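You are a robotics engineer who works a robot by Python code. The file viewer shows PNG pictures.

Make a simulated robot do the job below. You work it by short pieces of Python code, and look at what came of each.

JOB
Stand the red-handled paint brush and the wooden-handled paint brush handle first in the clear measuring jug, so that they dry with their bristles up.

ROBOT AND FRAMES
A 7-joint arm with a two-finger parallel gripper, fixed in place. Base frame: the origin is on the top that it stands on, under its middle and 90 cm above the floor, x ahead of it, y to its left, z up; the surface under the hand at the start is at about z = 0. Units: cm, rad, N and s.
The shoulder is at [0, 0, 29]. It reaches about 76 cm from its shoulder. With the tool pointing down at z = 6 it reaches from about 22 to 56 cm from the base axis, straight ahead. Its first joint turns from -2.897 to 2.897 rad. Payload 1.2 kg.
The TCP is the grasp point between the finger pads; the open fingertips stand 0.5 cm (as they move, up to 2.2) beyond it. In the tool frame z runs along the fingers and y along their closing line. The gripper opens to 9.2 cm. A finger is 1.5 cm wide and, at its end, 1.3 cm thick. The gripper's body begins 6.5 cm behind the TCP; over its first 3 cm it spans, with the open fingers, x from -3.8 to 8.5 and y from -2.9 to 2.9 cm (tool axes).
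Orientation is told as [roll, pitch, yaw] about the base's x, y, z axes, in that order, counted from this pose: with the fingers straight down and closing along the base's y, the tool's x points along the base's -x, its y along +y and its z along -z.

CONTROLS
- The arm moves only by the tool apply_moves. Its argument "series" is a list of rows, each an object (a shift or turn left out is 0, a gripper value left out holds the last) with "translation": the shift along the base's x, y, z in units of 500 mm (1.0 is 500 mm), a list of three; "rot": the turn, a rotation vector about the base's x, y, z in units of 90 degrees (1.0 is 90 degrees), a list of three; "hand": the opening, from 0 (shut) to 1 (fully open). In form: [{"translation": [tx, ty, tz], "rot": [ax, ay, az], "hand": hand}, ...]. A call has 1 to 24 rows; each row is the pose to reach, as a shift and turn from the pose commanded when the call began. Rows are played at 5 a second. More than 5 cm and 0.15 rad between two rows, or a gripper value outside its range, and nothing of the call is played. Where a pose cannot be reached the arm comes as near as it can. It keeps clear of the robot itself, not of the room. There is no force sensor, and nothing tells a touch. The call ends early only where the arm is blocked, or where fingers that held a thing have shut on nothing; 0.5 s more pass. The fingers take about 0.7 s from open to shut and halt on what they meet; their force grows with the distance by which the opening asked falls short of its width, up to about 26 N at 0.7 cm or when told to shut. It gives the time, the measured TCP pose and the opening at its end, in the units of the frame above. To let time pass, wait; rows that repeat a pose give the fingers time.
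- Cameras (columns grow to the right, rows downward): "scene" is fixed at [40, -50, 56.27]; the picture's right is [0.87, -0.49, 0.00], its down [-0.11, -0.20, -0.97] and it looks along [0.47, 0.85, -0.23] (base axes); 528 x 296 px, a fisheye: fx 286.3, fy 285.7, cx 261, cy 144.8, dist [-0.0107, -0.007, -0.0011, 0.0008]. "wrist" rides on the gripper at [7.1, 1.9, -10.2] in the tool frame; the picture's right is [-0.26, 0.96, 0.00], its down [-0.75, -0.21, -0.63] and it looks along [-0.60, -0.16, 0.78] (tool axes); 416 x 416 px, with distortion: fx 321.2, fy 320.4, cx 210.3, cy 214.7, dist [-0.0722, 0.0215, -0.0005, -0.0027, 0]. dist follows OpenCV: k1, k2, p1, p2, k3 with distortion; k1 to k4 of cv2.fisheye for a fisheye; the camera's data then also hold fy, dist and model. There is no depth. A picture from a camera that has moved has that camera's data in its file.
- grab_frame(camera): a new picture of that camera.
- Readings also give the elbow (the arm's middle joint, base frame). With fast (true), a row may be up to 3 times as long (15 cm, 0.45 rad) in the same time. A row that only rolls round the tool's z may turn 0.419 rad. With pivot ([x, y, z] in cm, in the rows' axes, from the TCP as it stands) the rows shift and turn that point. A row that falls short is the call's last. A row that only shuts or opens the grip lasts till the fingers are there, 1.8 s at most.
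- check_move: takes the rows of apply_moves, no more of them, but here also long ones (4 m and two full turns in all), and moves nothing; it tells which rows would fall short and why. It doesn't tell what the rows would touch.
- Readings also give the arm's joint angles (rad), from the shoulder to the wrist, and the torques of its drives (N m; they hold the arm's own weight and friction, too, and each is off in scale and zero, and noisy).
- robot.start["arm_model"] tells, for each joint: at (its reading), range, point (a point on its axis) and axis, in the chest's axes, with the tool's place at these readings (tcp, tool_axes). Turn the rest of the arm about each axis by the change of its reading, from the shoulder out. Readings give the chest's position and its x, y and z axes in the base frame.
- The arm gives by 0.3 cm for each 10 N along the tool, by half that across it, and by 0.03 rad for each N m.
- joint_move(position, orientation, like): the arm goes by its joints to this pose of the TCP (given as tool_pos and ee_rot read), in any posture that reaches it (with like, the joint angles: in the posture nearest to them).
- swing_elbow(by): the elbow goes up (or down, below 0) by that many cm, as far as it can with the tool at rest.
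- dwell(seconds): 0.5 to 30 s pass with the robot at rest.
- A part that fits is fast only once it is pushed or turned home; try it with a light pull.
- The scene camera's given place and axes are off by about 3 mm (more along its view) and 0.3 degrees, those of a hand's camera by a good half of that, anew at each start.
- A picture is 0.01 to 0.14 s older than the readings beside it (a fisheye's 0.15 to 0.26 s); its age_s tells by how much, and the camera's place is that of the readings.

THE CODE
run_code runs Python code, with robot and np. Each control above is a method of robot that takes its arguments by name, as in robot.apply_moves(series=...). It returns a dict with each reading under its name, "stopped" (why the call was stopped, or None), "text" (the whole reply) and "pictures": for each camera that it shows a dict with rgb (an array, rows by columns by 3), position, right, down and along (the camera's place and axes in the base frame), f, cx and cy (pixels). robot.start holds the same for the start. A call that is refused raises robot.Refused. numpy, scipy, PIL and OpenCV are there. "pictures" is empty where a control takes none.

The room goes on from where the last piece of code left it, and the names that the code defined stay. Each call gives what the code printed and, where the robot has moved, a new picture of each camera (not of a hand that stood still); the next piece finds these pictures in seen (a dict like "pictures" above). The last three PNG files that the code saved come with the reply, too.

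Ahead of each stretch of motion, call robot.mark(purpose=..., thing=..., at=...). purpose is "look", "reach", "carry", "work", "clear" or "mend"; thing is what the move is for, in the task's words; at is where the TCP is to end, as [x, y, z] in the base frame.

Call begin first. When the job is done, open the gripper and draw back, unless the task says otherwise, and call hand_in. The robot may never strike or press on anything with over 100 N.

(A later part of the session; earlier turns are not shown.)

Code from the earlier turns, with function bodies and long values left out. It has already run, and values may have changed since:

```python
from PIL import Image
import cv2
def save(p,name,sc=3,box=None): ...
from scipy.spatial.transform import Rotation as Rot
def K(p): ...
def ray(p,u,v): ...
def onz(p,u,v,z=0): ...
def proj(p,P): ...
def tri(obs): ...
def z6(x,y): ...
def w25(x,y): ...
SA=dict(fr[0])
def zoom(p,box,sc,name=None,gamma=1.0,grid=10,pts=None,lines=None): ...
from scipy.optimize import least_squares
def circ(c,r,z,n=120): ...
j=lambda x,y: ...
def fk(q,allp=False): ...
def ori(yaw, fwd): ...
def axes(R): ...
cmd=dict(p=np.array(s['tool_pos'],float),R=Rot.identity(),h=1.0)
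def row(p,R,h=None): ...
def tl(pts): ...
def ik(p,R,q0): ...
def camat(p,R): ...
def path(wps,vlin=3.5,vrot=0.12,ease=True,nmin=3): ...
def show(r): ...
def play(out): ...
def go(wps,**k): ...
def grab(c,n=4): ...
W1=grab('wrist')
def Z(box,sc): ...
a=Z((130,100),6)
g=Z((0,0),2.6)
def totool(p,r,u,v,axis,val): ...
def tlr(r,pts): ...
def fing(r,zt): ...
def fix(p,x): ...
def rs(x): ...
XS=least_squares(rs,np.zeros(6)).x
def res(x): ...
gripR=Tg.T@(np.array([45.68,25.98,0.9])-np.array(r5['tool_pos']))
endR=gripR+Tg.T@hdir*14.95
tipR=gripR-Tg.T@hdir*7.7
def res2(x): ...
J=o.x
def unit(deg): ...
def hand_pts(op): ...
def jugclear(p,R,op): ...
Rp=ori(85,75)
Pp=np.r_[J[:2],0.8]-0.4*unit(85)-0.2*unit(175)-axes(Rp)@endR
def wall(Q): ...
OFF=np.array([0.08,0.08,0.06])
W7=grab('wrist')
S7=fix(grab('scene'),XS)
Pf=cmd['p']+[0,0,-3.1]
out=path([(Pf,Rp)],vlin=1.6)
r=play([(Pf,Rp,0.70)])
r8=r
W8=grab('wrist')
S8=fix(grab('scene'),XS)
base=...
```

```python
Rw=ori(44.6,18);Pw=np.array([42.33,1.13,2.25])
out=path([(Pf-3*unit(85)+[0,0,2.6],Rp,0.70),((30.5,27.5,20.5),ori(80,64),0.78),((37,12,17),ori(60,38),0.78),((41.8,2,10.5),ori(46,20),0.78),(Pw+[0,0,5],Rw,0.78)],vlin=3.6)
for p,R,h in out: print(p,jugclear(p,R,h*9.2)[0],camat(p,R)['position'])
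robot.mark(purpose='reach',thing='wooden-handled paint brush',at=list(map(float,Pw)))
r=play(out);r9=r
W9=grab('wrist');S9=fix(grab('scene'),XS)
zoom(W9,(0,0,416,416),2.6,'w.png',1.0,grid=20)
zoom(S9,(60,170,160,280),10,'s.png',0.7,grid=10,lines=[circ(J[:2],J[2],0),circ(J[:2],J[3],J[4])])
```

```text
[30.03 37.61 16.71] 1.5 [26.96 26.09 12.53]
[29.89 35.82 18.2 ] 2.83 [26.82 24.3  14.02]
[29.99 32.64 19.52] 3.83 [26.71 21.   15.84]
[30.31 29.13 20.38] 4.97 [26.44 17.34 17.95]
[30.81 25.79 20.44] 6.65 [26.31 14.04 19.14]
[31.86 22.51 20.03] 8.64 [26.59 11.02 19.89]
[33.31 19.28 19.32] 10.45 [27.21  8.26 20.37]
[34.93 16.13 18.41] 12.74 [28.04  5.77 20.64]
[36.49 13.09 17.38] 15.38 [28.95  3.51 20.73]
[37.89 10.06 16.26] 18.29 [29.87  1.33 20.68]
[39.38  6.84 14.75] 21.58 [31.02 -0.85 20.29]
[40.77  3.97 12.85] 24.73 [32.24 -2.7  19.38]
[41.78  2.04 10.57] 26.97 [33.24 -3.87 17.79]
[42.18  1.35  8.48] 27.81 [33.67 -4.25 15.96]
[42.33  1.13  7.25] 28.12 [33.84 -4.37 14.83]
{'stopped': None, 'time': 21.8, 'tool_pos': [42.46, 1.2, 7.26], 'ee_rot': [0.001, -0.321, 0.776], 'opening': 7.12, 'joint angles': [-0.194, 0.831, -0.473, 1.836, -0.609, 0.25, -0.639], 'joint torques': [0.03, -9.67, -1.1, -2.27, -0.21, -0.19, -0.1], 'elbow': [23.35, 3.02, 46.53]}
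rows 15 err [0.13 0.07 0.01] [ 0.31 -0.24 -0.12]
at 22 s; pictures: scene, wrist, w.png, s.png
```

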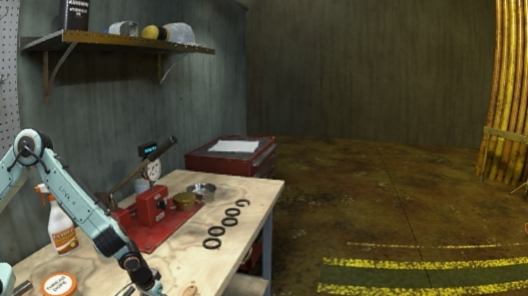

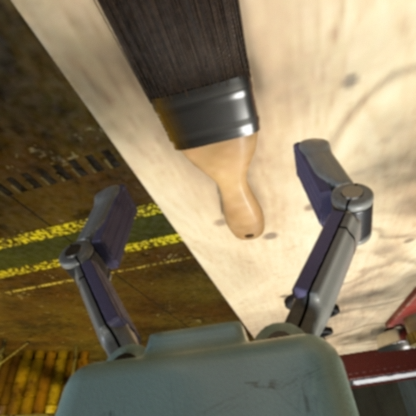

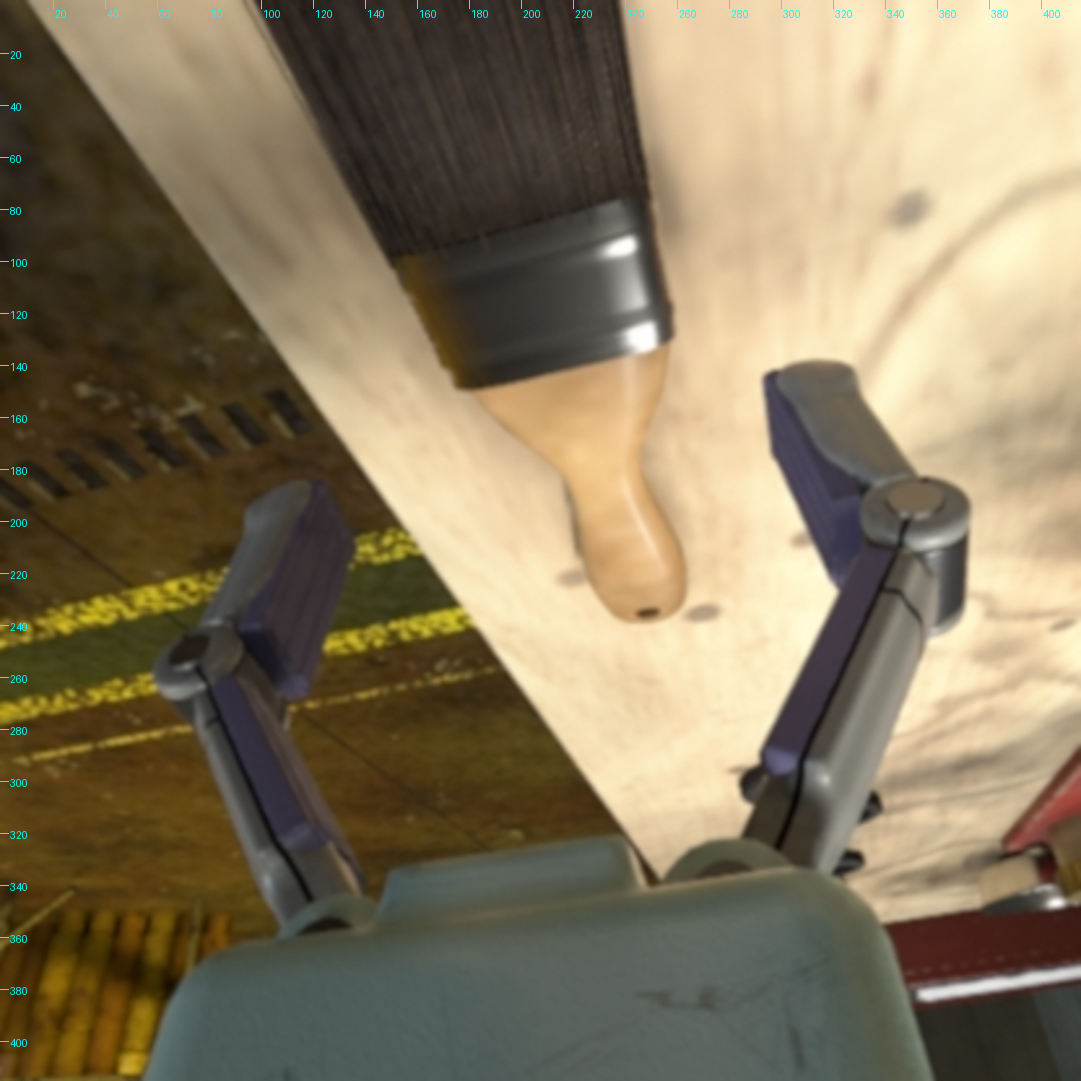

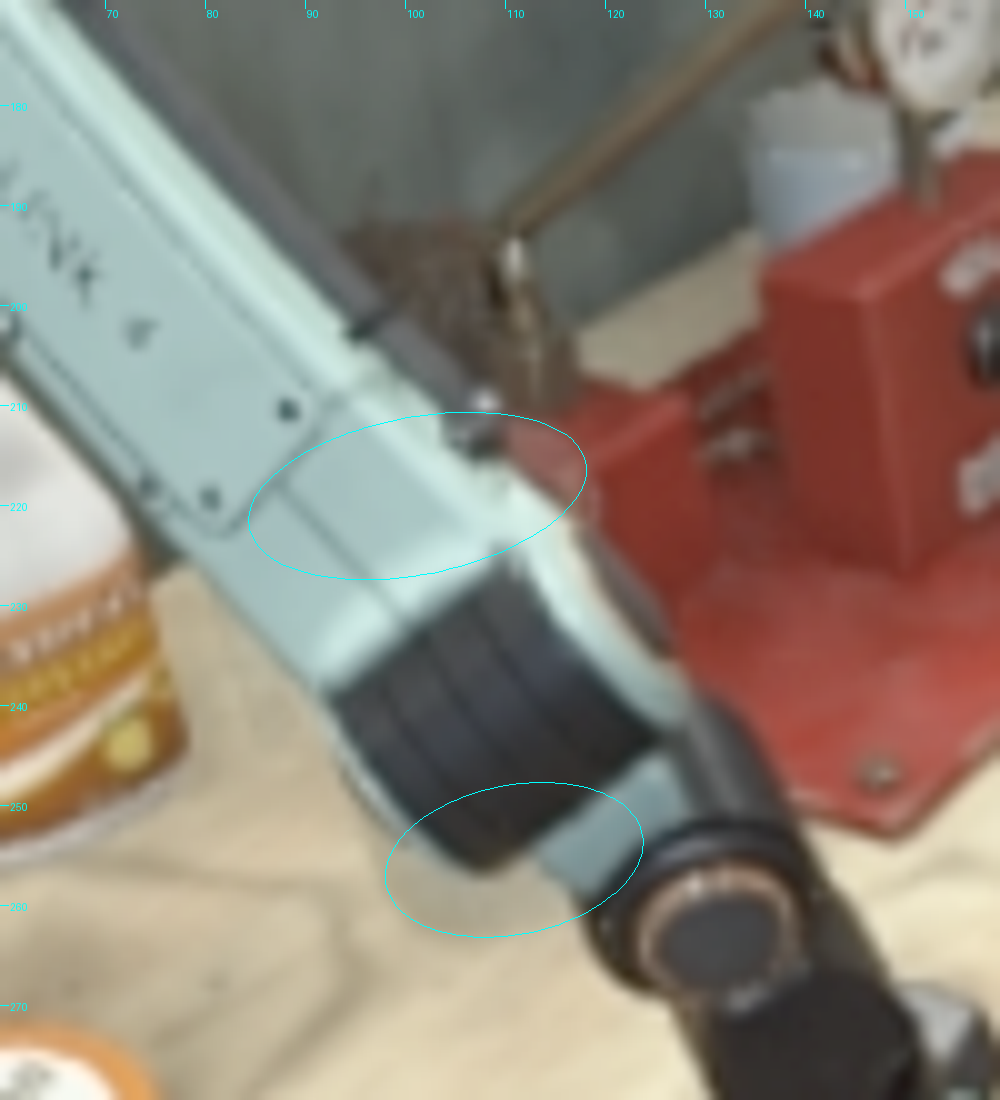

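```python
print('s1',tri([(W1,*a(709,321)),(W9,*g(910,208))]),'s3',tri([(W1,*a(802,977)),(W9,*g(703,612))]))
print('hole',tri([(W1,*a(676,926)),(W9,*g(648,612))]))
print('f1',tri([(W1,*a(514,478)),(W9,*g(675,333))]),'f2',tri([(W1,*a(332,577)),(W9,*g(457,388))]))
for k,p in dict(fa=(651,198),fb=(392,262),f1=(675,333),f2=(457,388),ba=(624,0),bb=(262,0),end=(648,622)).items(): print(k,onz(W9,*g(*p),0.8),onz(W9,*g(*p),1.2))
cyl0=np.array([28.0,-0.5,4.8]);ca=unit(45)
Q=Pw+hand_pts(7)@axes(Rw).T-cyl0;al=Q@ca;ra=np.linalg.norm(Q-al[:,None]*ca,axis=1)
print('clearance',np.hypot(np.maximum(al,0),np.maximum(ra-4.3,0)).min())
```

```text
s1 (array([38.12,  8.05,  0.12]), [np.float64(0.012040735668269497), np.float64(0.012040735668273838)]) s3 (array([53.39, 14.83, -0.07]), [np.float64(0.05479597791658874), np.float64(0.05479597791657404)])
hole (array([52.16, 11.18,  1.39]), [np.float64(0.0357271713140086), np.float64(0.03572717131401336)])
f1 (array([42.31,  4.75,  1.41]), [np.float64(0.07379452828573613), np.float64(0.07379452828572904)]) f2 (array([45.63,  1.29,  1.48]), [np.float64(0.06113856049465626), np.float64(0.06113856049464614)])
fa [40.17  2.78  0.8 ] [39.99  2.57  1.2 ]
fb [43.63 -0.95  0.8 ] [43.35 -1.05  1.2 ]
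f1 [42.62  5.19  0.8 ] [42.37  4.91  1.2 ]
f2 [46.17  1.61  0.8 ] [45.82  1.44  1.2 ]
ba [37.57  0.41  0.8 ] [37.46  0.27  1.2 ]
bb [40.12 -4.4   0.8 ] [39.94 -4.4   1.2 ]
end [53.49 12.29  0.8 ] [52.93 11.81  1.2 ]
clearance 2.092598095677784
at 22 s; pictures: none, as the robot has not moved
```

```python
Rw=ori(45,18);Pw=np.array([42.3,1.35,2.33])
r=go([(Pw,Rw,0.78)],vlin=2.5);r10=r
W10=grab('wrist')
zoom(W10,(0,0,416,416),2.6,'w.png',1.0,grid=20)
```

```text
{'stopped': None, 'time': 23.1, 'tool_pos': [42.4, 1.36, 2.29], 'ee_rot': [0.004, -0.32, 0.786], 'opening': 7.12, 'joint angles': [-0.173, 0.969, -0.435, 1.803, -0.595, 0.145, -0.663], 'joint torques': [0.78, -8.94, -0.99, -2.39, -0.27, -0.2, -0.03], 'elbow': [25.29, 3.31, 43.11]}
rows 4 err [ 0.1   0.01 -0.04] [ 0.39 -0.08  0.11]
at 23 s; pictures: scene, wrist, w.png
```

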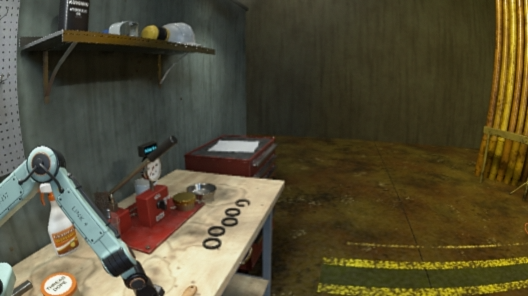

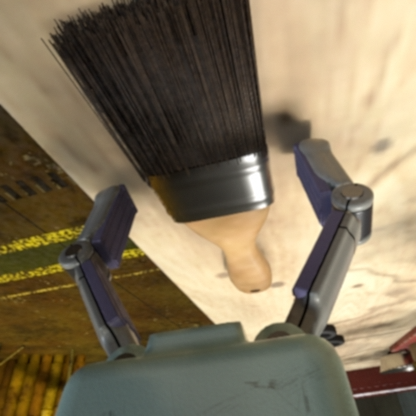

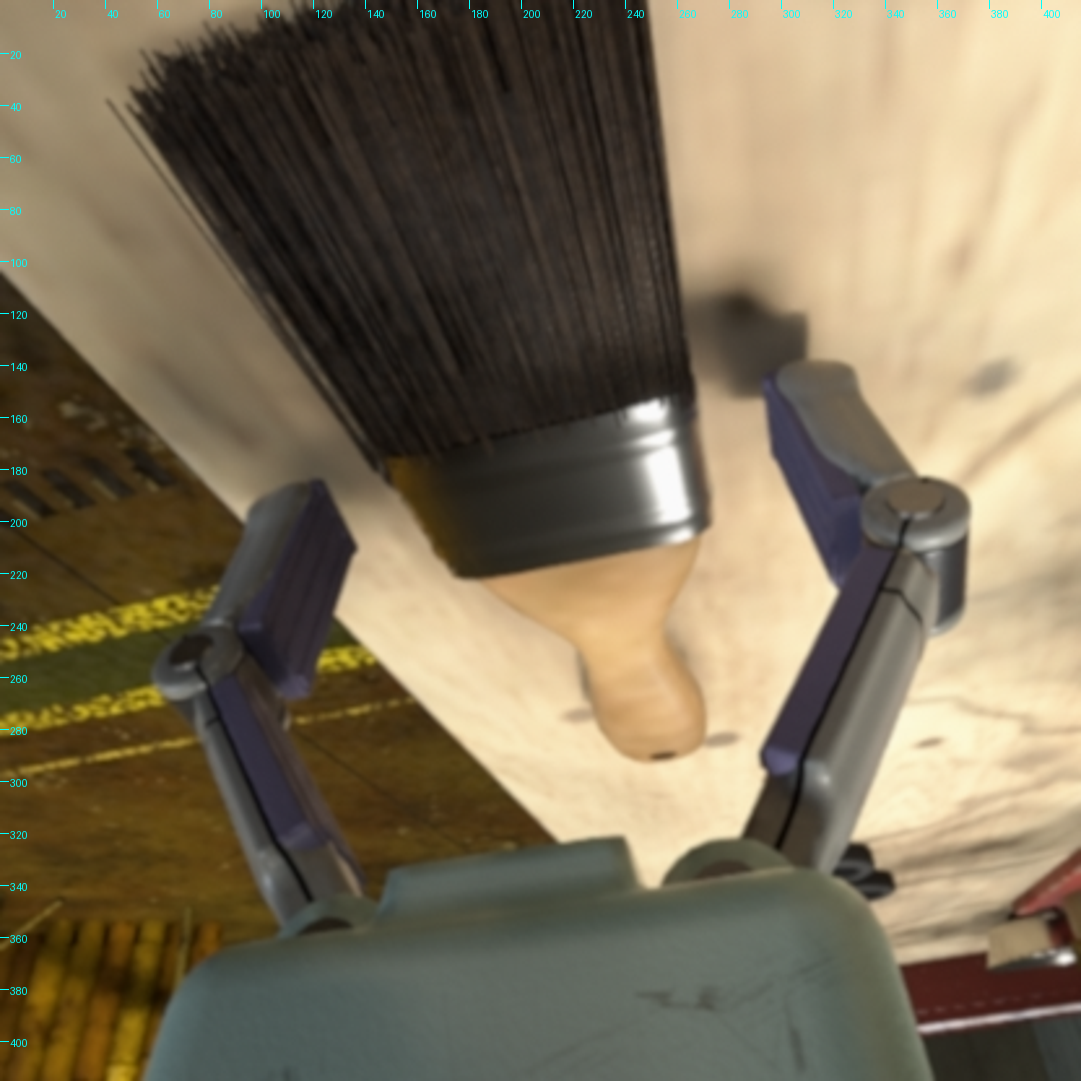

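```python
r=play([(Pw,Rw,0.58),(Pw,Rw,0.44)]);r11=r
W11=grab('wrist')
zoom(W11,(0,0,416,416),2.6,'w.png',1.0,grid=20)
```

```text
{'stopped': None, 'time': 24.3, 'tool_pos': [42.41, 1.35, 2.29], 'ee_rot': [0.004, -0.32, 0.786], 'opening': 5.09, 'joint angles': [-0.171, 0.969, -0.435, 1.803, -0.595, 0.145, -0.663], 'joint torques': [0.16, -9.37, -1.01, -2.01, -0.33, -0.11, -0.04], 'elbow': [25.29, 3.31, 43.11]}
rows 2 err [ 0.11  0.   -0.04] [ 0.39 -0.08  0.11]
at 24 s; pictures: scene, wrist, w.png
```

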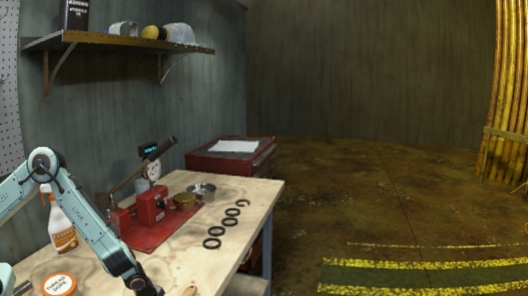

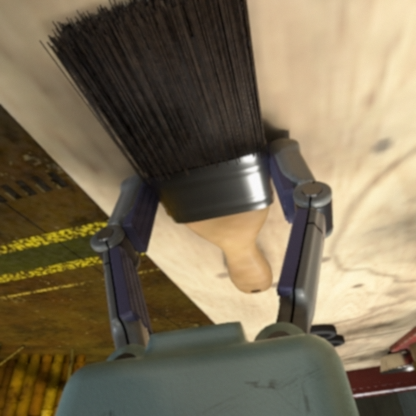

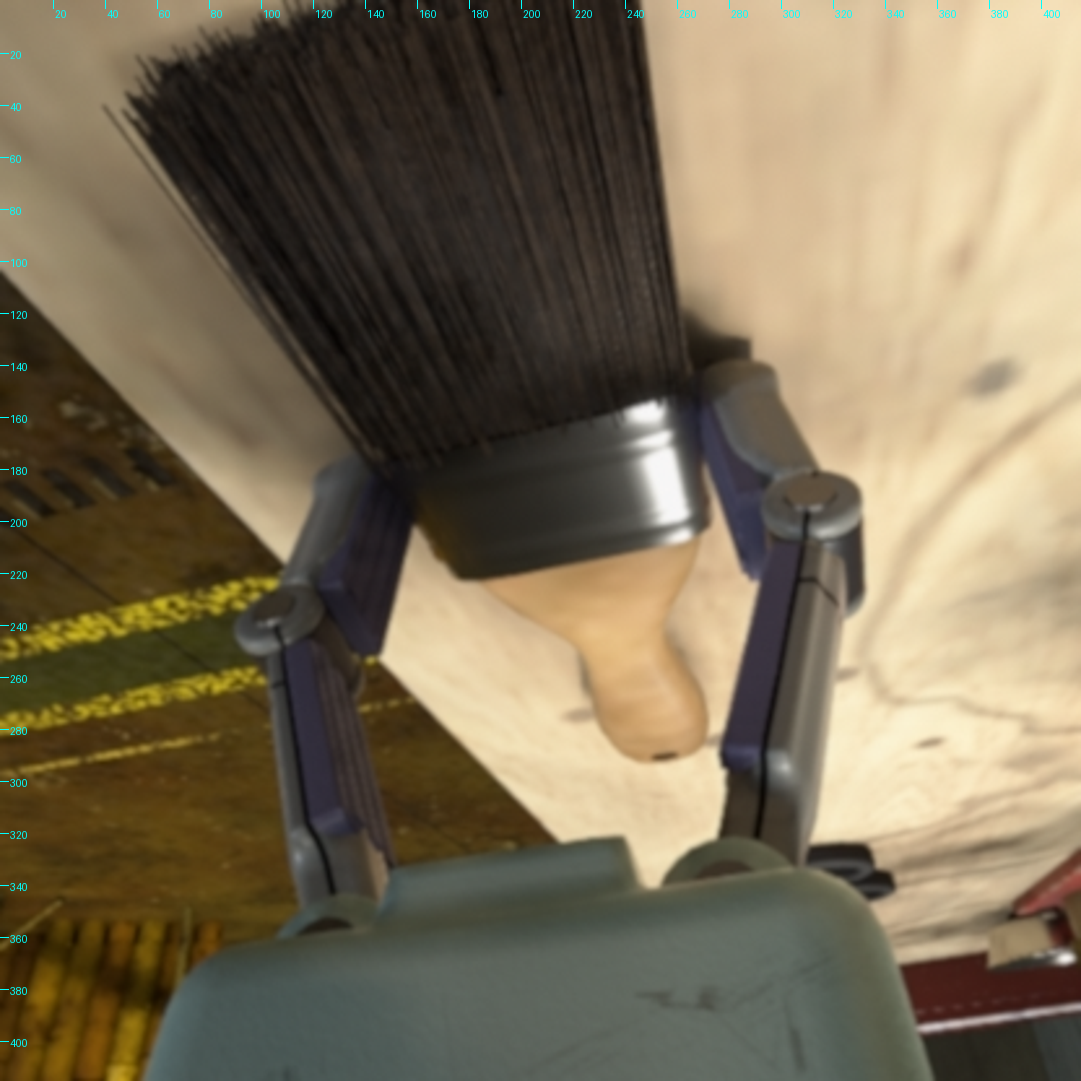

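```python
Tw=axes(Rot.from_euler('xyz',r11['ee_rot']));pw=np.array(r11['tool_pos'])
gripW=Tw.T@(np.array([42.7,1.7,0.9])-pw);endW=Tw.T@(np.array([53.05,12.15,0.8])-pw);tipW=Tw.T@(np.array([37.4,-3.6,0.9])-pw)
print(gripW,endW,tipW)
for fw in (-56,-58,-60,-62):
  for off in (-3,-2.5):
    R=ori(-88,fw);P=np.r_[J[:2],0.7]+off*unit(92)-axes(R)@endW
    print(fw,off,P,jugclear(P,R,5.1),jugclear(P,R,6.3),jugclear(P-1.5*unit(92)+[0,0,3],R,6.3)[0])
Rq=ori(-88,-59);Pq=np.r_[J[:2],0.7]-2.8*unit(92)-axes(Rq)@endW
out=path([((42.5,2.2,8),ori(43,16)),((41,11,20),ori(5,-5)),((35,26,30.5),ori(-52,-37)),(Pq+[0,0,17.5],Rq)],vlin=3.6,vrot=0.135)
q=np.array(r11['joint angles'])
for p,R,h in out:
    q,e_=ik(p,R,q);print(p,p+axes(R)@endW,wall(p+np.linspace(gripW,endW,15)@axes(R).T),q)
print(len(out),robot.check_move(series=[row(*o_) for o_ in out[:24]])['text'])
```

```text
[0.01 0.04 1.46] [-13.92   0.08   6.18] [ 7.12  0.05 -0.9 ]
-56 -3 [30.14 37.37 15.7 ] (np.float64(1.72), array([-0.95, -4.25, -1.53])) (np.float64(1.32), array([-0.8 , -4.45,  1.71])) 2.94
-56 -2.5 [30.12 37.87 15.7 ] (np.float64(1.56), array([ 0.8 , -3.85,  2.07])) (np.float64(1.23), array([-0.8 , -4.45,  1.71])) 2.97
-58 -3 [30.16 36.84 15.78] (np.float64(1.58), array([-0.95, -4.25, -1.53])) (np.float64(1.37), array([-0.8 , -4.45,  1.71])) 3.0
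-58 -2.5 [30.14 37.34 15.78] (np.float64(1.72), array([-0.95, -4.25, -1.53])) (np.float64(1.33), array([-0.8 , -4.45,  1.71])) 3.05
-60 -3 [30.18 36.32 15.85] (np.float64(1.45), array([-0.95, -4.25, -1.53])) (np.float64(1.27), array([-0.8 , -4.45, -0.12])) 3.04
-60 -2.5 [30.16 36.82 15.85] (np.float64(1.58), array([-0.95, -4.25, -1.53])) (np.float64(1.38), array([-0.8 , -4.45,  1.71])) 3.1
-62 -3 [30.2  35.79 15.9 ] (np.float64(1.34), array([-0.95, -4.25, -1.53])) (np.float64(1.13), array([-0.8 , -4.45, -0.12])) 3.06
-62 -2.5 [30.18 36.29 15.9 ] (np.float64(1.43), array([-0.95, -4.25, -1.53])) (np.float64(1.29), array([-0.8 , -4.45, -0.12])) 3.12
[42.36  1.45  3.46] [53.03 12.2   1.82] 29.2 [-0.19  0.93 -0.44  1.82 -0.59  0.17 -0.65]
[42.45  1.73  5.66] [53.23 12.34  3.84] 29.07 [-0.21  0.87 -0.45  1.82 -0.58  0.23 -0.62]
[42.5   2.32  8.43] [53.53 12.6   6.25] 28.89 [-0.24  0.79 -0.46  1.83 -0.55  0.32 -0.56]
[42.42  3.23 10.74] [53.96 12.79  7.98] 28.81 [-0.29  0.73 -0.46  1.81 -0.51  0.41 -0.47]
[42.26  4.46 12.86] [54.47 12.83  9.29] 28.54 [-0.34  0.68 -0.45  1.78 -0.45  0.53 -0.33]
[42.02  5.91 14.8 ] [54.89 12.71 10.29] 27.75 [-0.38  0.65 -0.43  1.73 -0.39  0.66 -0.17]
[41.73  7.5  16.57] [55.04 12.49 11.09] 26.37 [-0.4   0.63 -0.39  1.66 -0.35  0.81  0.  ]
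[41.41  9.12 18.2 ] [54.86 12.28 11.79] 24.84 [-0.4   0.63 -0.32  1.58 -0.32  0.95  0.18]
[41.07 10.68 19.69] [54.4  12.22 12.47] 23.45 [-0.37  0.64 -0.24  1.49 -0.31  1.08  0.33]
[40.71 12.15 21.09] [53.72 12.36 13.17] 22.21 [-0.32  0.64 -0.13  1.41 -0.3   1.2   0.48]
[40.25 13.64 22.45] [52.76 12.59 13.83] 21.03 [-0.26  0.66  0.    1.34 -0.28  1.3   0.62]
[39.71 15.16 23.76] [51.55 12.94 14.43] 19.92 [-0.19  0.67  0.15  1.28 -0.23  1.39  0.74]
[39.1  16.7  25.01] [50.11 13.45 14.99] 18.92 [-0.12  0.69  0.29  1.24 -0.18  1.45  0.86]
[38.44 18.26 26.19] [48.48 14.13 15.5 ] 18.04 [-0.07  0.71  0.44  1.21 -0.12  1.49  0.97]
[37.74 19.85 27.28] [46.71 15.01 15.95] 17.31 [-0.01  0.73  0.57  1.19 -0.05  1.51  1.07]
[37.02 21.45 28.28] [44.84 16.1  16.36] 16.52 [0.04 0.75 0.71 1.2  0.01 1.5  1.18]
[36.29 23.07 29.18] [42.94 17.4  16.7 ] 15.52 [0.09 0.76 0.84 1.21 0.07 1.47 1.28]
[35.56 24.7  29.97] [41.06 18.9  17.  ] 14.27 [0.14 0.78 0.96 1.24 0.12 1.42 1.38]
[34.85 26.35 30.63] [39.24 20.59 17.23] 12.76 [0.18 0.81 1.07 1.28 0.15 1.35 1.48]
[34.13 28.03 31.23] [37.51 22.51 17.44] 10.96 [0.23 0.83 1.19 1.34 0.17 1.25 1.59]
[33.38 29.73 31.79] [35.88 24.66 17.64] 8.85 [0.28 0.85 1.29 1.42 0.18 1.12 1.7 ]
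[32.6  31.46 32.29] [34.35 27.01 17.82] 6.5 [0.33 0.87 1.38 1.52 0.18 0.96 1.8 ]
[31.81 33.21 32.72] [32.91 29.52 17.98] 4.44 [0.36 0.89 1.45 1.62 0.18 0.79 1.9 ]
[30.99 34.99 33.07] [31.57 32.17 18.11] 3.66 [0.38 0.9  1.51 1.71 0.18 0.6  2.  ]
[30.44 36.18 33.25] [30.72 33.99 18.17] 4.31 [0.38 0.9  1.53 1.78 0.18 0.46 2.07]
[30.16 36.78 33.32] [30.31 34.92 18.2 ] 4.88 [0.37 0.9  1.54 1.81 0.19 0.4  2.1 ]
26 every row is in reach
at 24 s; pictures: scene, wrist
```

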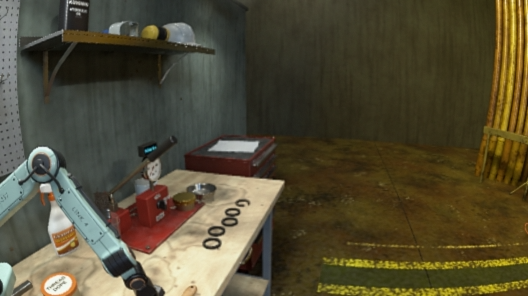

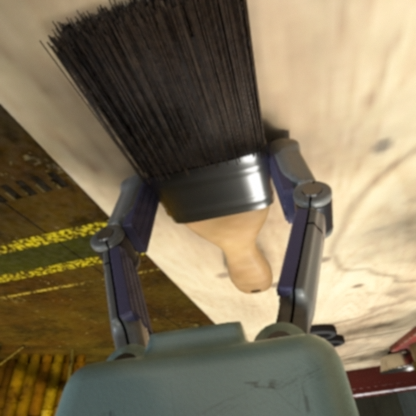

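```python
pe,Re,_=out[22]
out2=path([((42.5,2.2,8),ori(42,15.5)),((41,11,20),ori(5,-5)),((35,26,30.5),ori(-52,-37)),(pe,Re)],vlin=3.6,vrot=0.138)
print(len(out2),min(wall(p+np.linspace(gripW,endW,15)@axes(R).T) for p,R,h in out2))
robot.mark(purpose='carry',thing='wooden-handled paint brush',at=list(map(float,Pq)))
r=play(out2);r12=r
W12=grab('wrist');S12=fix(grab('scene'),XS)
zoom(W12,(0,0,416,416),2.6,'w.png',0.9,grid=20,pts=np.r_[circ(J[:2],J[3],J[4],50),circ(J[:2],J[2],0,30),tlr(r,[endW])])
zoom(S12,(50,130,170,280),8,'s.png',0.7,grid=10,pts=tlr(r,[endW,tipW,gripW]))
```

```text
24 4.44
{'stopped': None, 'time': 29.7, 'tool_pos': [31.73, 33.3, 32.8], 'ee_rot': [0.013, 0.899, -1.312], 'opening': 5.09, 'joint angles': [0.356, 0.857, 1.403, 1.616, 0.103, 0.789, 1.944], 'joint torques': [0.74, -6.74, 4.47, -3.31, -1.05, -0.26, -0.04], 'elbow': [21.62, -5.3, 47.75]}
rows 24 err [-0.08  0.09  0.08] [ 0.13 -0.1   0.05]
at 30 s; pictures: scene, wrist, w.png, s.png
```

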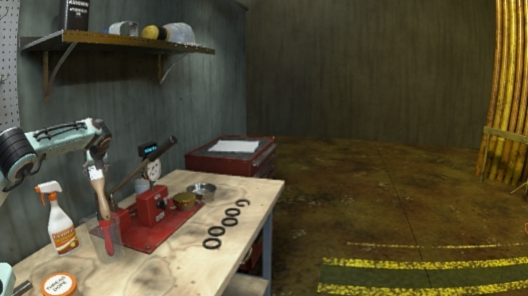

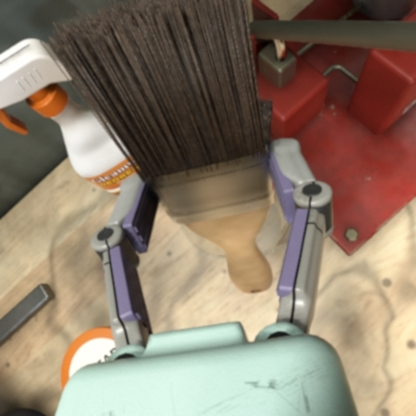

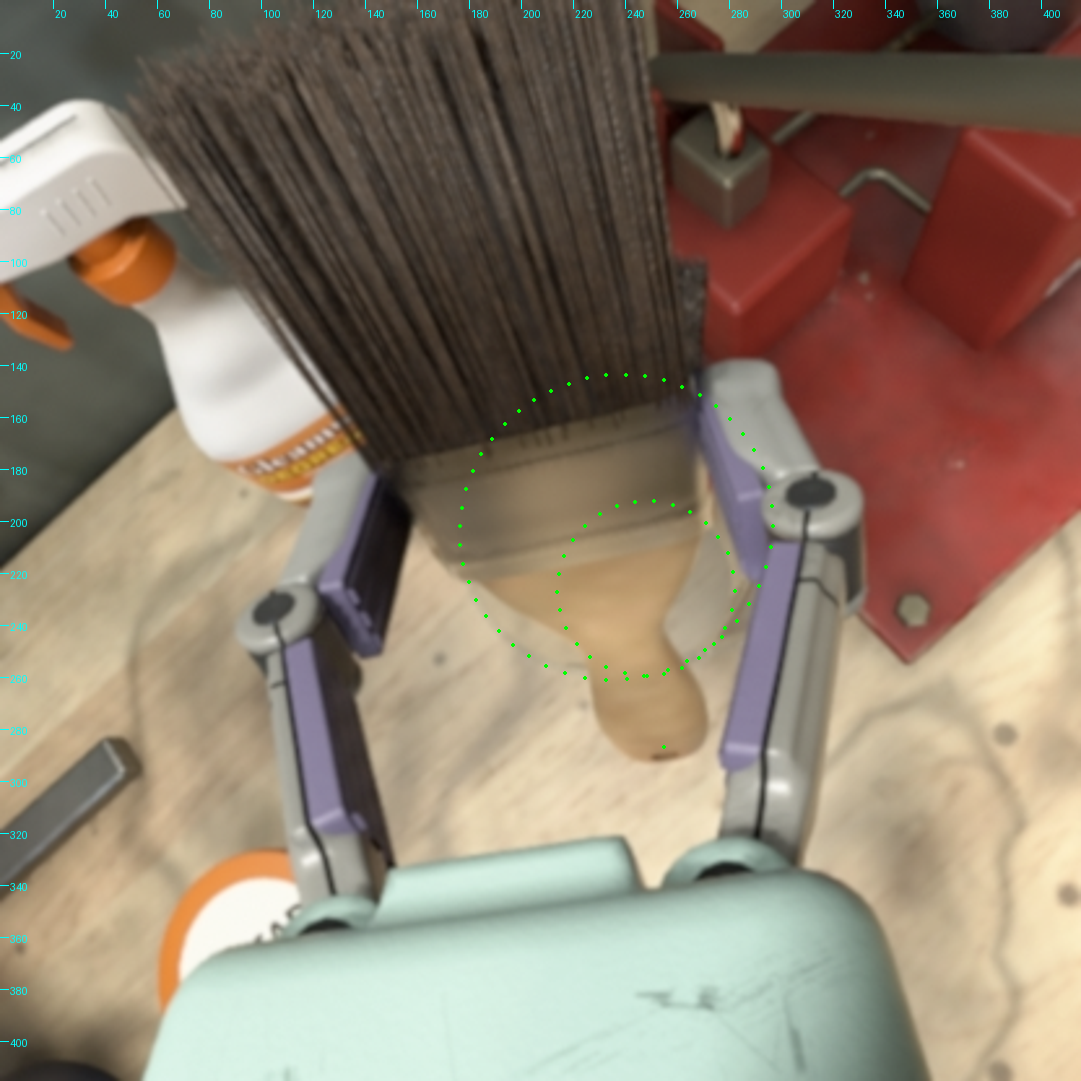

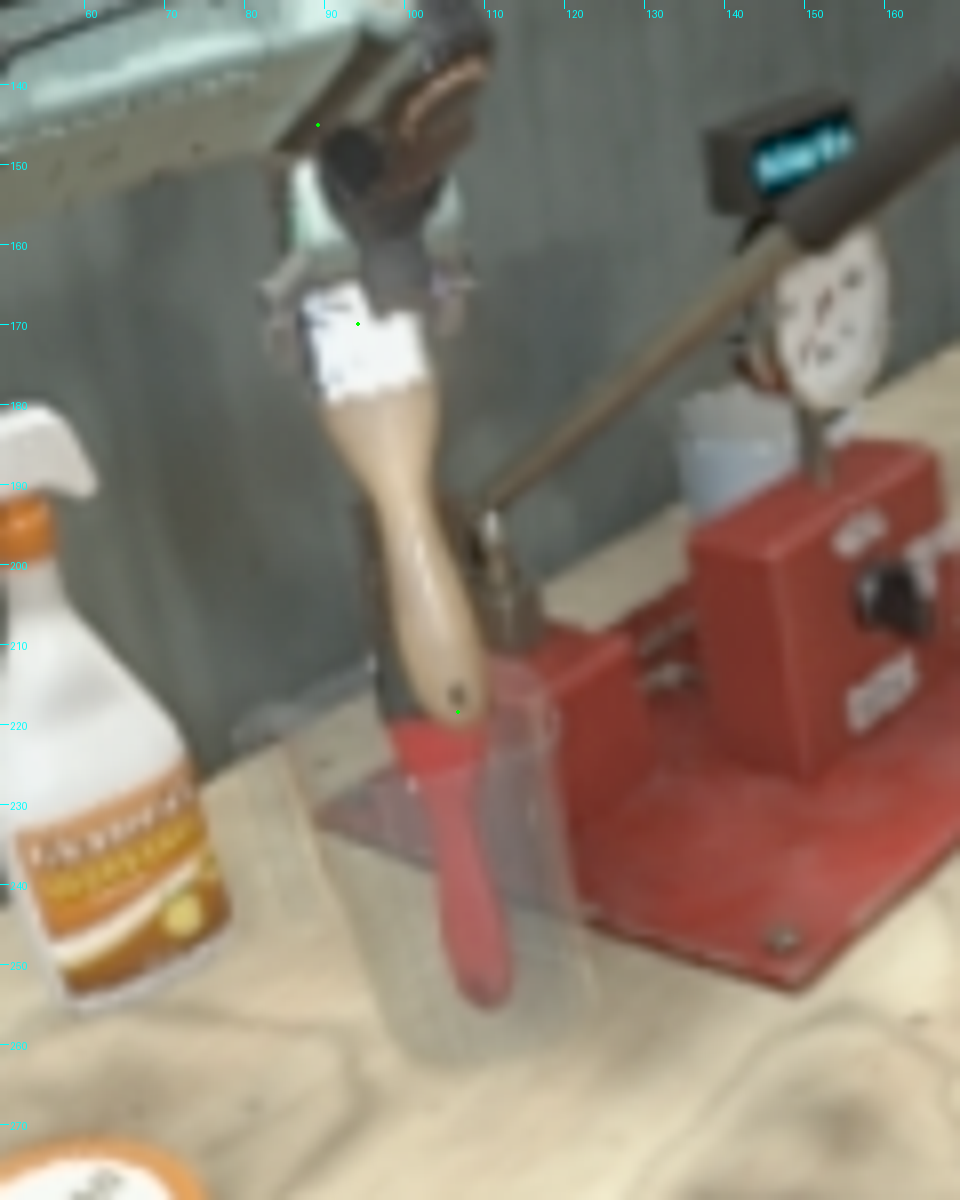

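```python
e12=Z((50,130),8)
print('red end',onz(S12,*e12(488,1009),0.5))
# red brush pose from wrist pictures: brush frame x to the handle end, y width
model=np.array([[2.0,-2.52,0],[2.0,2.52,0],[-2.0,-2.6,0],[-2.0,2.6,0],[-7.7,-2.65,0],[-7.7,2.65,0]])
ob=[g(357,318),g(643,228),g(428,478),g(672,425),g(503,672),g(712,620)]
def rp(x):
    Rm=Rot.from_rotvec(x[:3]).as_matrix()@axes(ori(85,72));Q=model@Rm.T+x[3:]
    E=np.array([14.8,0,0])@Rm.T+x[3:]
    return np.r_[(proj(W8,Q)-ob).ravel(),(proj(S12,E)[0]-e12(488,1007))*3,(proj(W12,Q[4])[0]-g(706,262))]
o=least_squares(rp,np.r_[0,0,0,30.6,42,14.5]);Rm=Rot.from_rotvec(o.x[:3]).as_matrix()@axes(ori(85,72));Cr=o.x[3:]
print('ferrule',Cr,'end',Cr+14.8*Rm[:,0],'tip',Cr-7.7*Rm[:,0],'width dir',Rm[:,1],o.fun)
zoom(S12,(85,205,135,272),15,'s.png',0.8,grid=10,lines=[circ(J[:2],J[2],0)],pts=[Cr+14.8*Rm[:,0],[*J[:2],0.4]])
```

```text
red end [30.16 36.7   0.5 ]
ferrule [30.82 42.06 14.36] end [30.14 37.49  0.3 ] tip [31.16 44.44 21.68] width dir [-0.99  0.16 -0.01] [-0.34 -3.01 -1.44  1.11  0.19  4.24  2.54 -0.22  0.3  -1.82  0.64 -1.01
 -0.07 -1.49  2.17  0.92]
at 30 s; pictures: s.png
```

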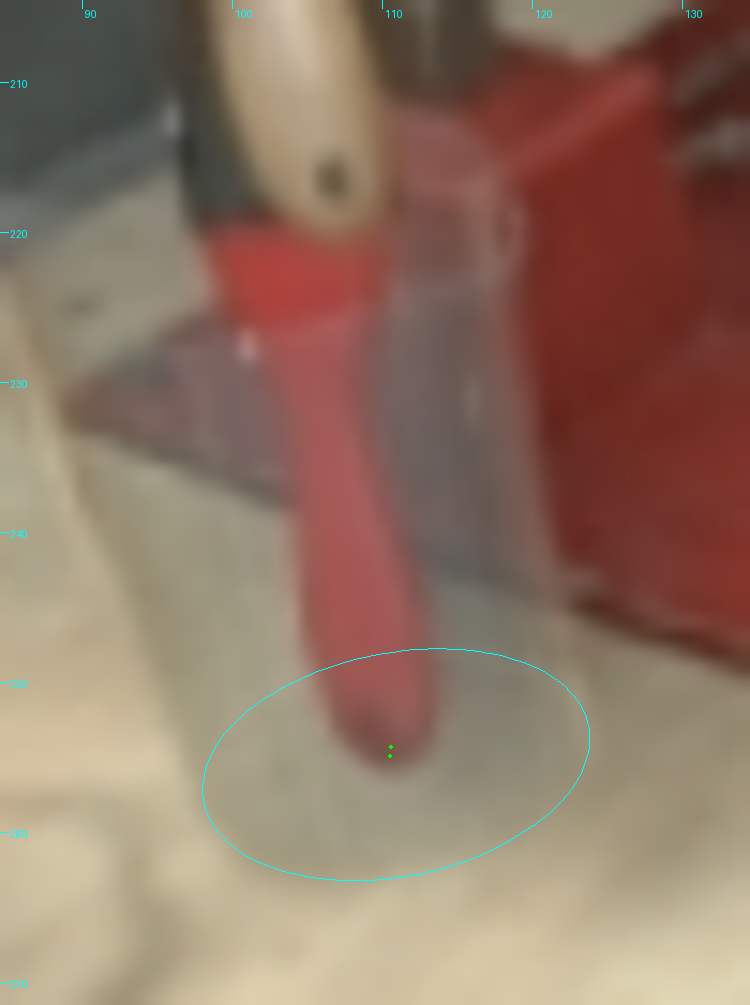

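```python
Rq=ori(-86,-56.5);Pq=np.r_[J[:2],0.7]-2.9*unit(94)-axes(Rq)@endW
OFF=np.array([-0.03,0.06,0.04])
out=path([(Pq+[0.1,-0.2,16],ori(-85,-56)),(Pq-OFF+[0,0,10],Rq),(Pq-OFF+[0,0,1.2],Rq)],vlin=2.8)+[(Pq-OFF+[0,0,0.45],Rq,0.44),(Pq-OFF,Rq,0.44)]
for p,R,h in out: print(p,p+axes(R)@endW,wall(p+np.linspace(gripW,endW,15)@axes(R).T),jugclear(p,R,5.1)[0])
assert min(jugclear(p,R,5.1)[0] for p,R,h in out)>1.2 and min(wall(p+np.linspace(gripW,endW,15)@axes(R).T) for p,R,h in out)>1.7
robot.mark(purpose='carry',thing='wooden-handled paint brush',at=list(map(float,Pq)))
r=play(out);r13=r
W13=grab('wrist');S13=fix(grab('scene'),XS)
zoom(W13,(0,0,416,416),2.6,'w.png',0.9,grid=20,pts=np.r_[circ(J[:2],J[3],J[4],50),circ(J[:2],J[2],0,30),tlr(r,[endW])])
zoom(S13,(50,130,170,280),8,'s.png',0.7,grid=10,pts=tlr(r,[endW,tipW,gripW]))
```

```text
[31.35 34.38 32.66] [32.2  30.98 17.83] 3.56 16.37
[30.56 36.38 32.26] [31.02 33.5  17.31] 3.29 16.08
[30.23 37.19 31.06] [30.52 34.59 16.05] 3.21 14.93
[30.19 37.26 28.16] [30.46 34.73 13.14] 2.82 12.05
[30.18 37.28 25.1 ] [30.44 34.76 10.08] 2.62 9.05
[30.18 37.28 22.36] [30.44 34.76  7.34] 2.41 6.4
[30.18 37.28 19.62] [30.44 34.76  4.6 ] 2.2 3.88
[30.18 37.28 17.8 ] [30.44 34.76  2.77] 2.06 2.47
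[30.18 37.28 16.88] [30.44 34.76  1.86] 1.99 2.03
[30.18 37.28 16.13] [30.44 34.76  1.11] 1.93 1.92
[30.18 37.28 15.68] [30.44 34.76  0.66] 1.9 1.68
{'stopped': None, 'time': 32.4, 'tool_pos': [30.23, 37.36, 15.77], 'ee_rot': [-0.005, 0.983, -1.502], 'opening': 5.09, 'joint angles': [0.197, 1.169, 1.14, 1.88, 0.049, 0.126, 1.799], 'joint torques': [0.33, -7.86, 4.93, -1.64, -1.34, -0.1, -0.05], 'elbow': [27.26, -2.45, 38.98]}
rows 11 err [0.05 0.08 0.09] [-0.19  0.15  0.18]
at 32 s; pictures: scene, wrist, w.png, s.png
```

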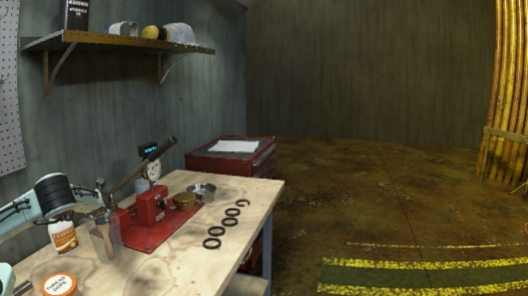

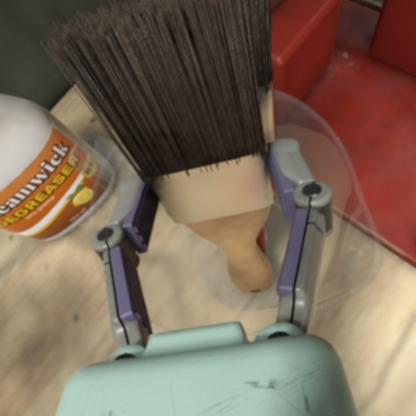

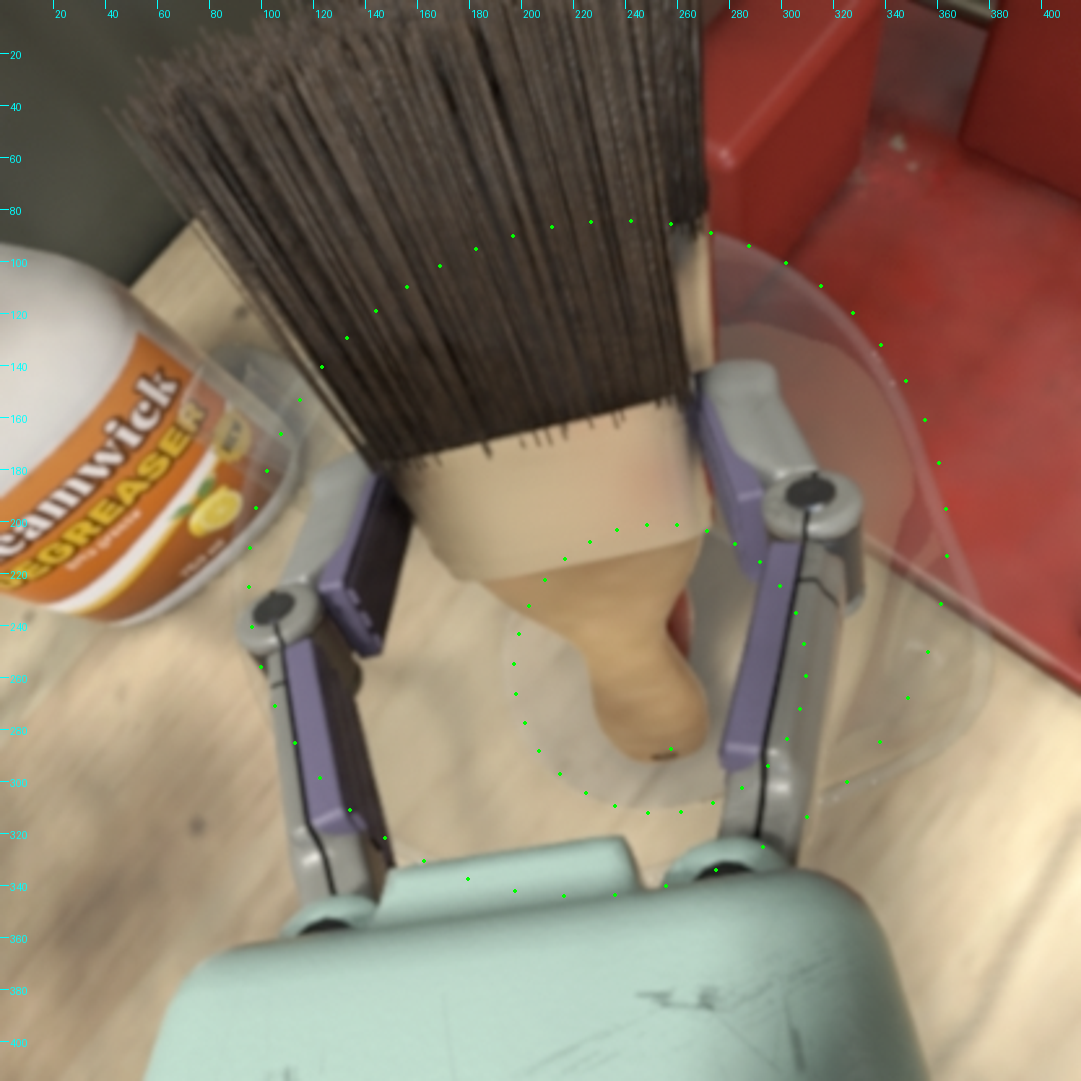

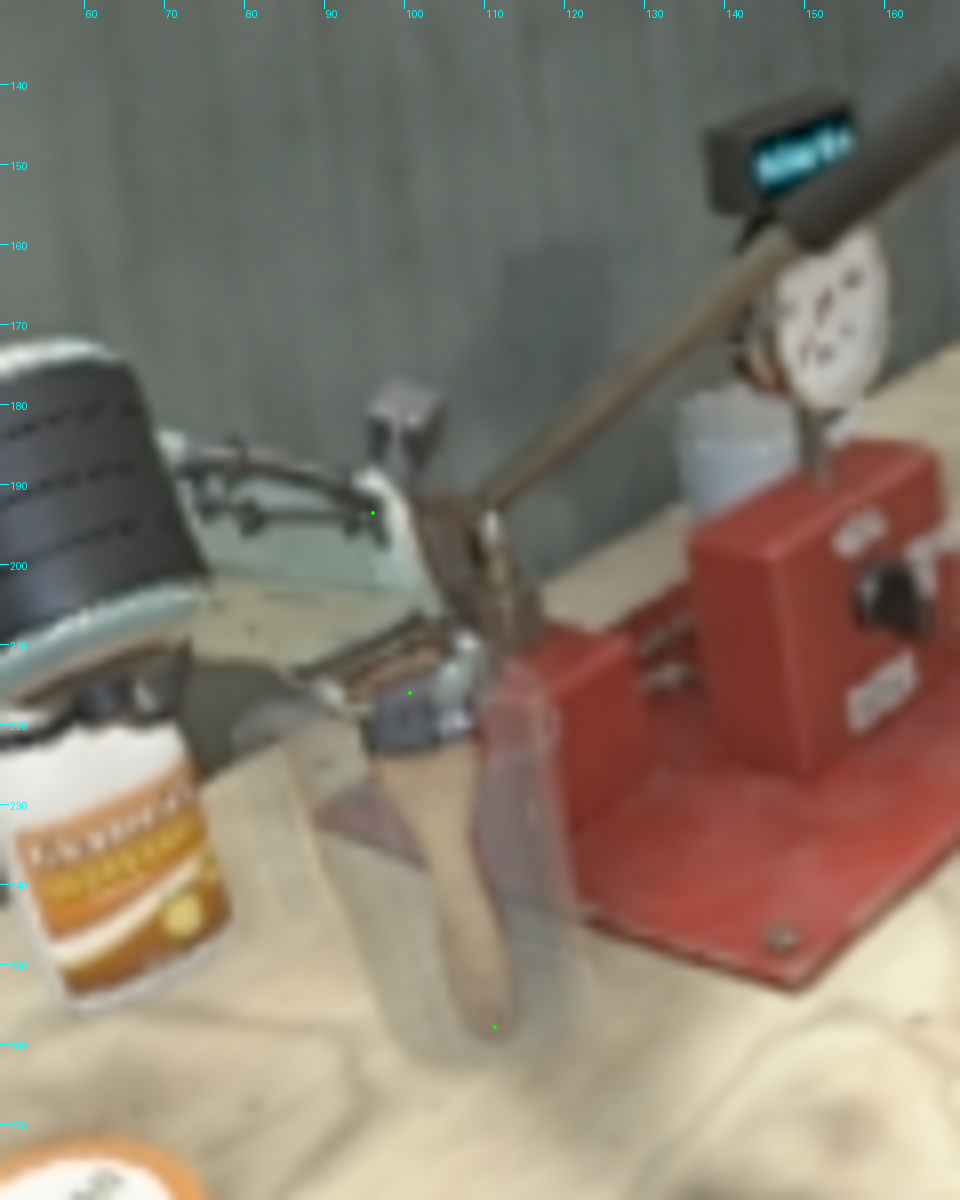

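```python
Pend=np.array([34,26.5,28.5]);P1=cmd['p'].copy()
robot.mark(purpose='clear',thing='wooden-handled paint brush',at=list(map(float,Pend)))
out=[(P1,Rq,0.70)];cmd['h']=0.70
out+=path([(P1-2.8*unit(94)+[0,0,3.2],Rq,0.70),(Pend,Rq,1.0)],vlin=3.0)
print([jugclear(p,R,h*9.2)[0] for p,R,h in out])
r=play(out);r14=r
W14=grab('wrist');S14=fix(grab('scene'),XS)
zoom(W14,(0,0,416,416),2.6,'w.png',0.9,grid=20,pts=np.r_[circ(J[:2],J[3],J[4],50),circ(J[:2],J[2],0,30)])
zoom(S14,(50,130,170,280),8,'s.png',0.7,grid=10)
```

```text
[np.float64(1.3), np.float64(1.37), np.float64(2.13), np.float64(3.99), np.float64(6.17), np.float64(8.61), np.float64(11.35), np.float64(13.29), np.float64(14.28)]
{'stopped': None, 'time': 34.9, 'tool_pos': [34.09, 26.47, 28.34], 'ee_rot': [0.0, 0.985, -1.503], 'opening': 9.16, 'joint angles': [0.637, 0.909, 1.382, 1.873, -0.017, 0.569, 1.925], 'joint torques': [0.52, -6.61, 4.22, -2.76, -1.1, -0.13, -0.08], 'elbow': [20.26, -11.8, 46.16]}
rows 9 err [ 0.09 -0.03 -0.16] [-0.06 -0.   -0.12]
at 35 s; pictures: scene, wrist, w.png, s.png
```

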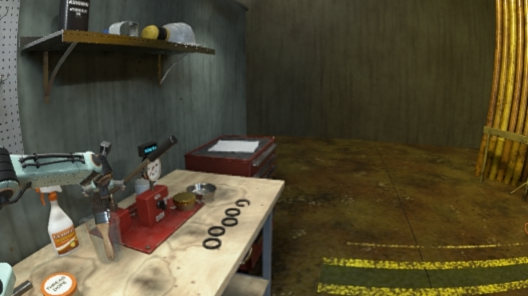

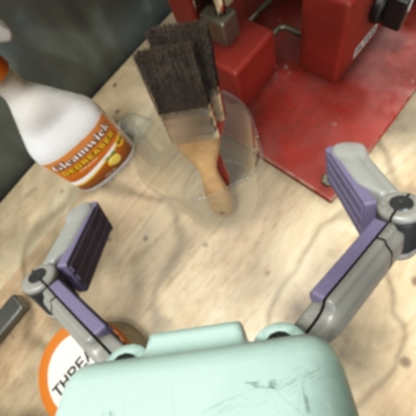

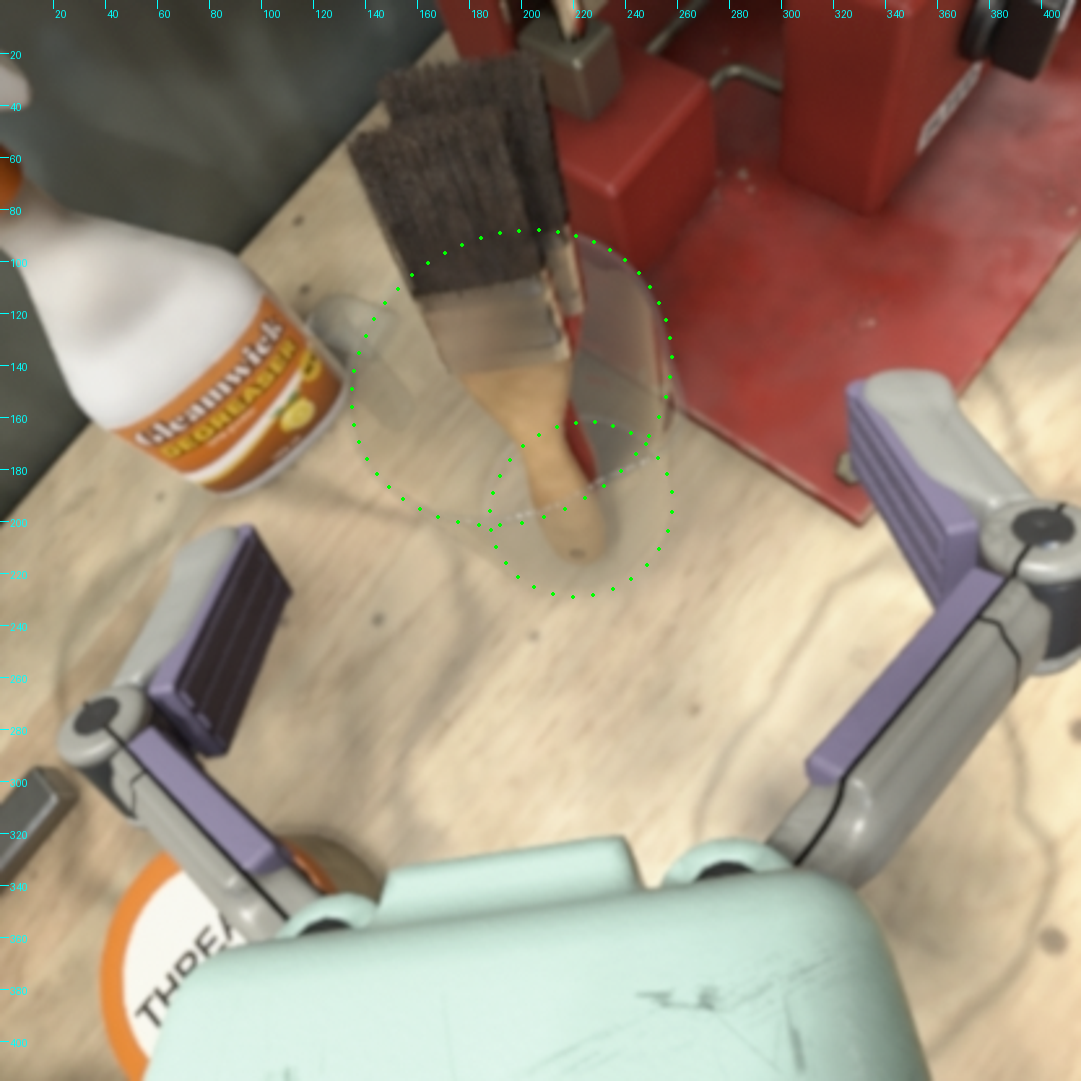

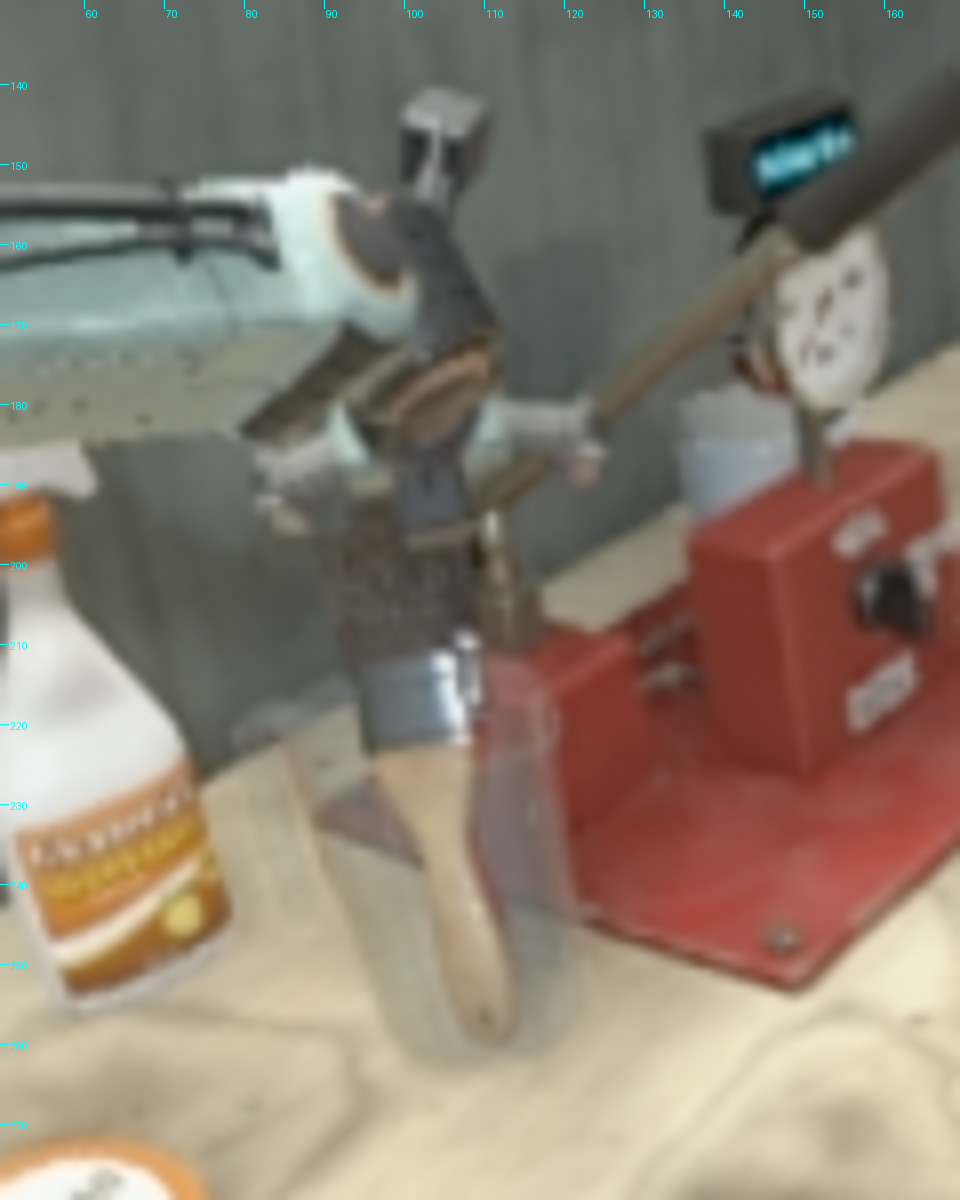

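```python
W15=grab('wrist');S15=grab('scene')
gy=lambda p,b_:cv2.cvtColor(p['rgb'],cv2.COLOR_RGB2GRAY)[b_[1]:b_[3],b_[0]:b_[2]].astype(np.float32)
print('brush shift px',cv2.phaseCorrelate(gy(W14,(130,10,258,226)),gy(W15,(130,10,258,226))))
im=Image.new('RGB',(1200,1330));im.paste(zoom(SA,(0,130,300,296),4,None,0.8,grid=0),(0,0));im.paste(zoom(S15,(0,130,300,296),4,None,0.8,grid=0),(0,665));im.save('cmp.png')
zoom(W15,(110,0,290,240),4.5,'w.png',0.8,grid=0)
```

```text
brush shift px ((0.023276207982000585, -0.003486744964291688), 0.9861067555568837)
at 35 s; pictures: cmp.png, w.png
```

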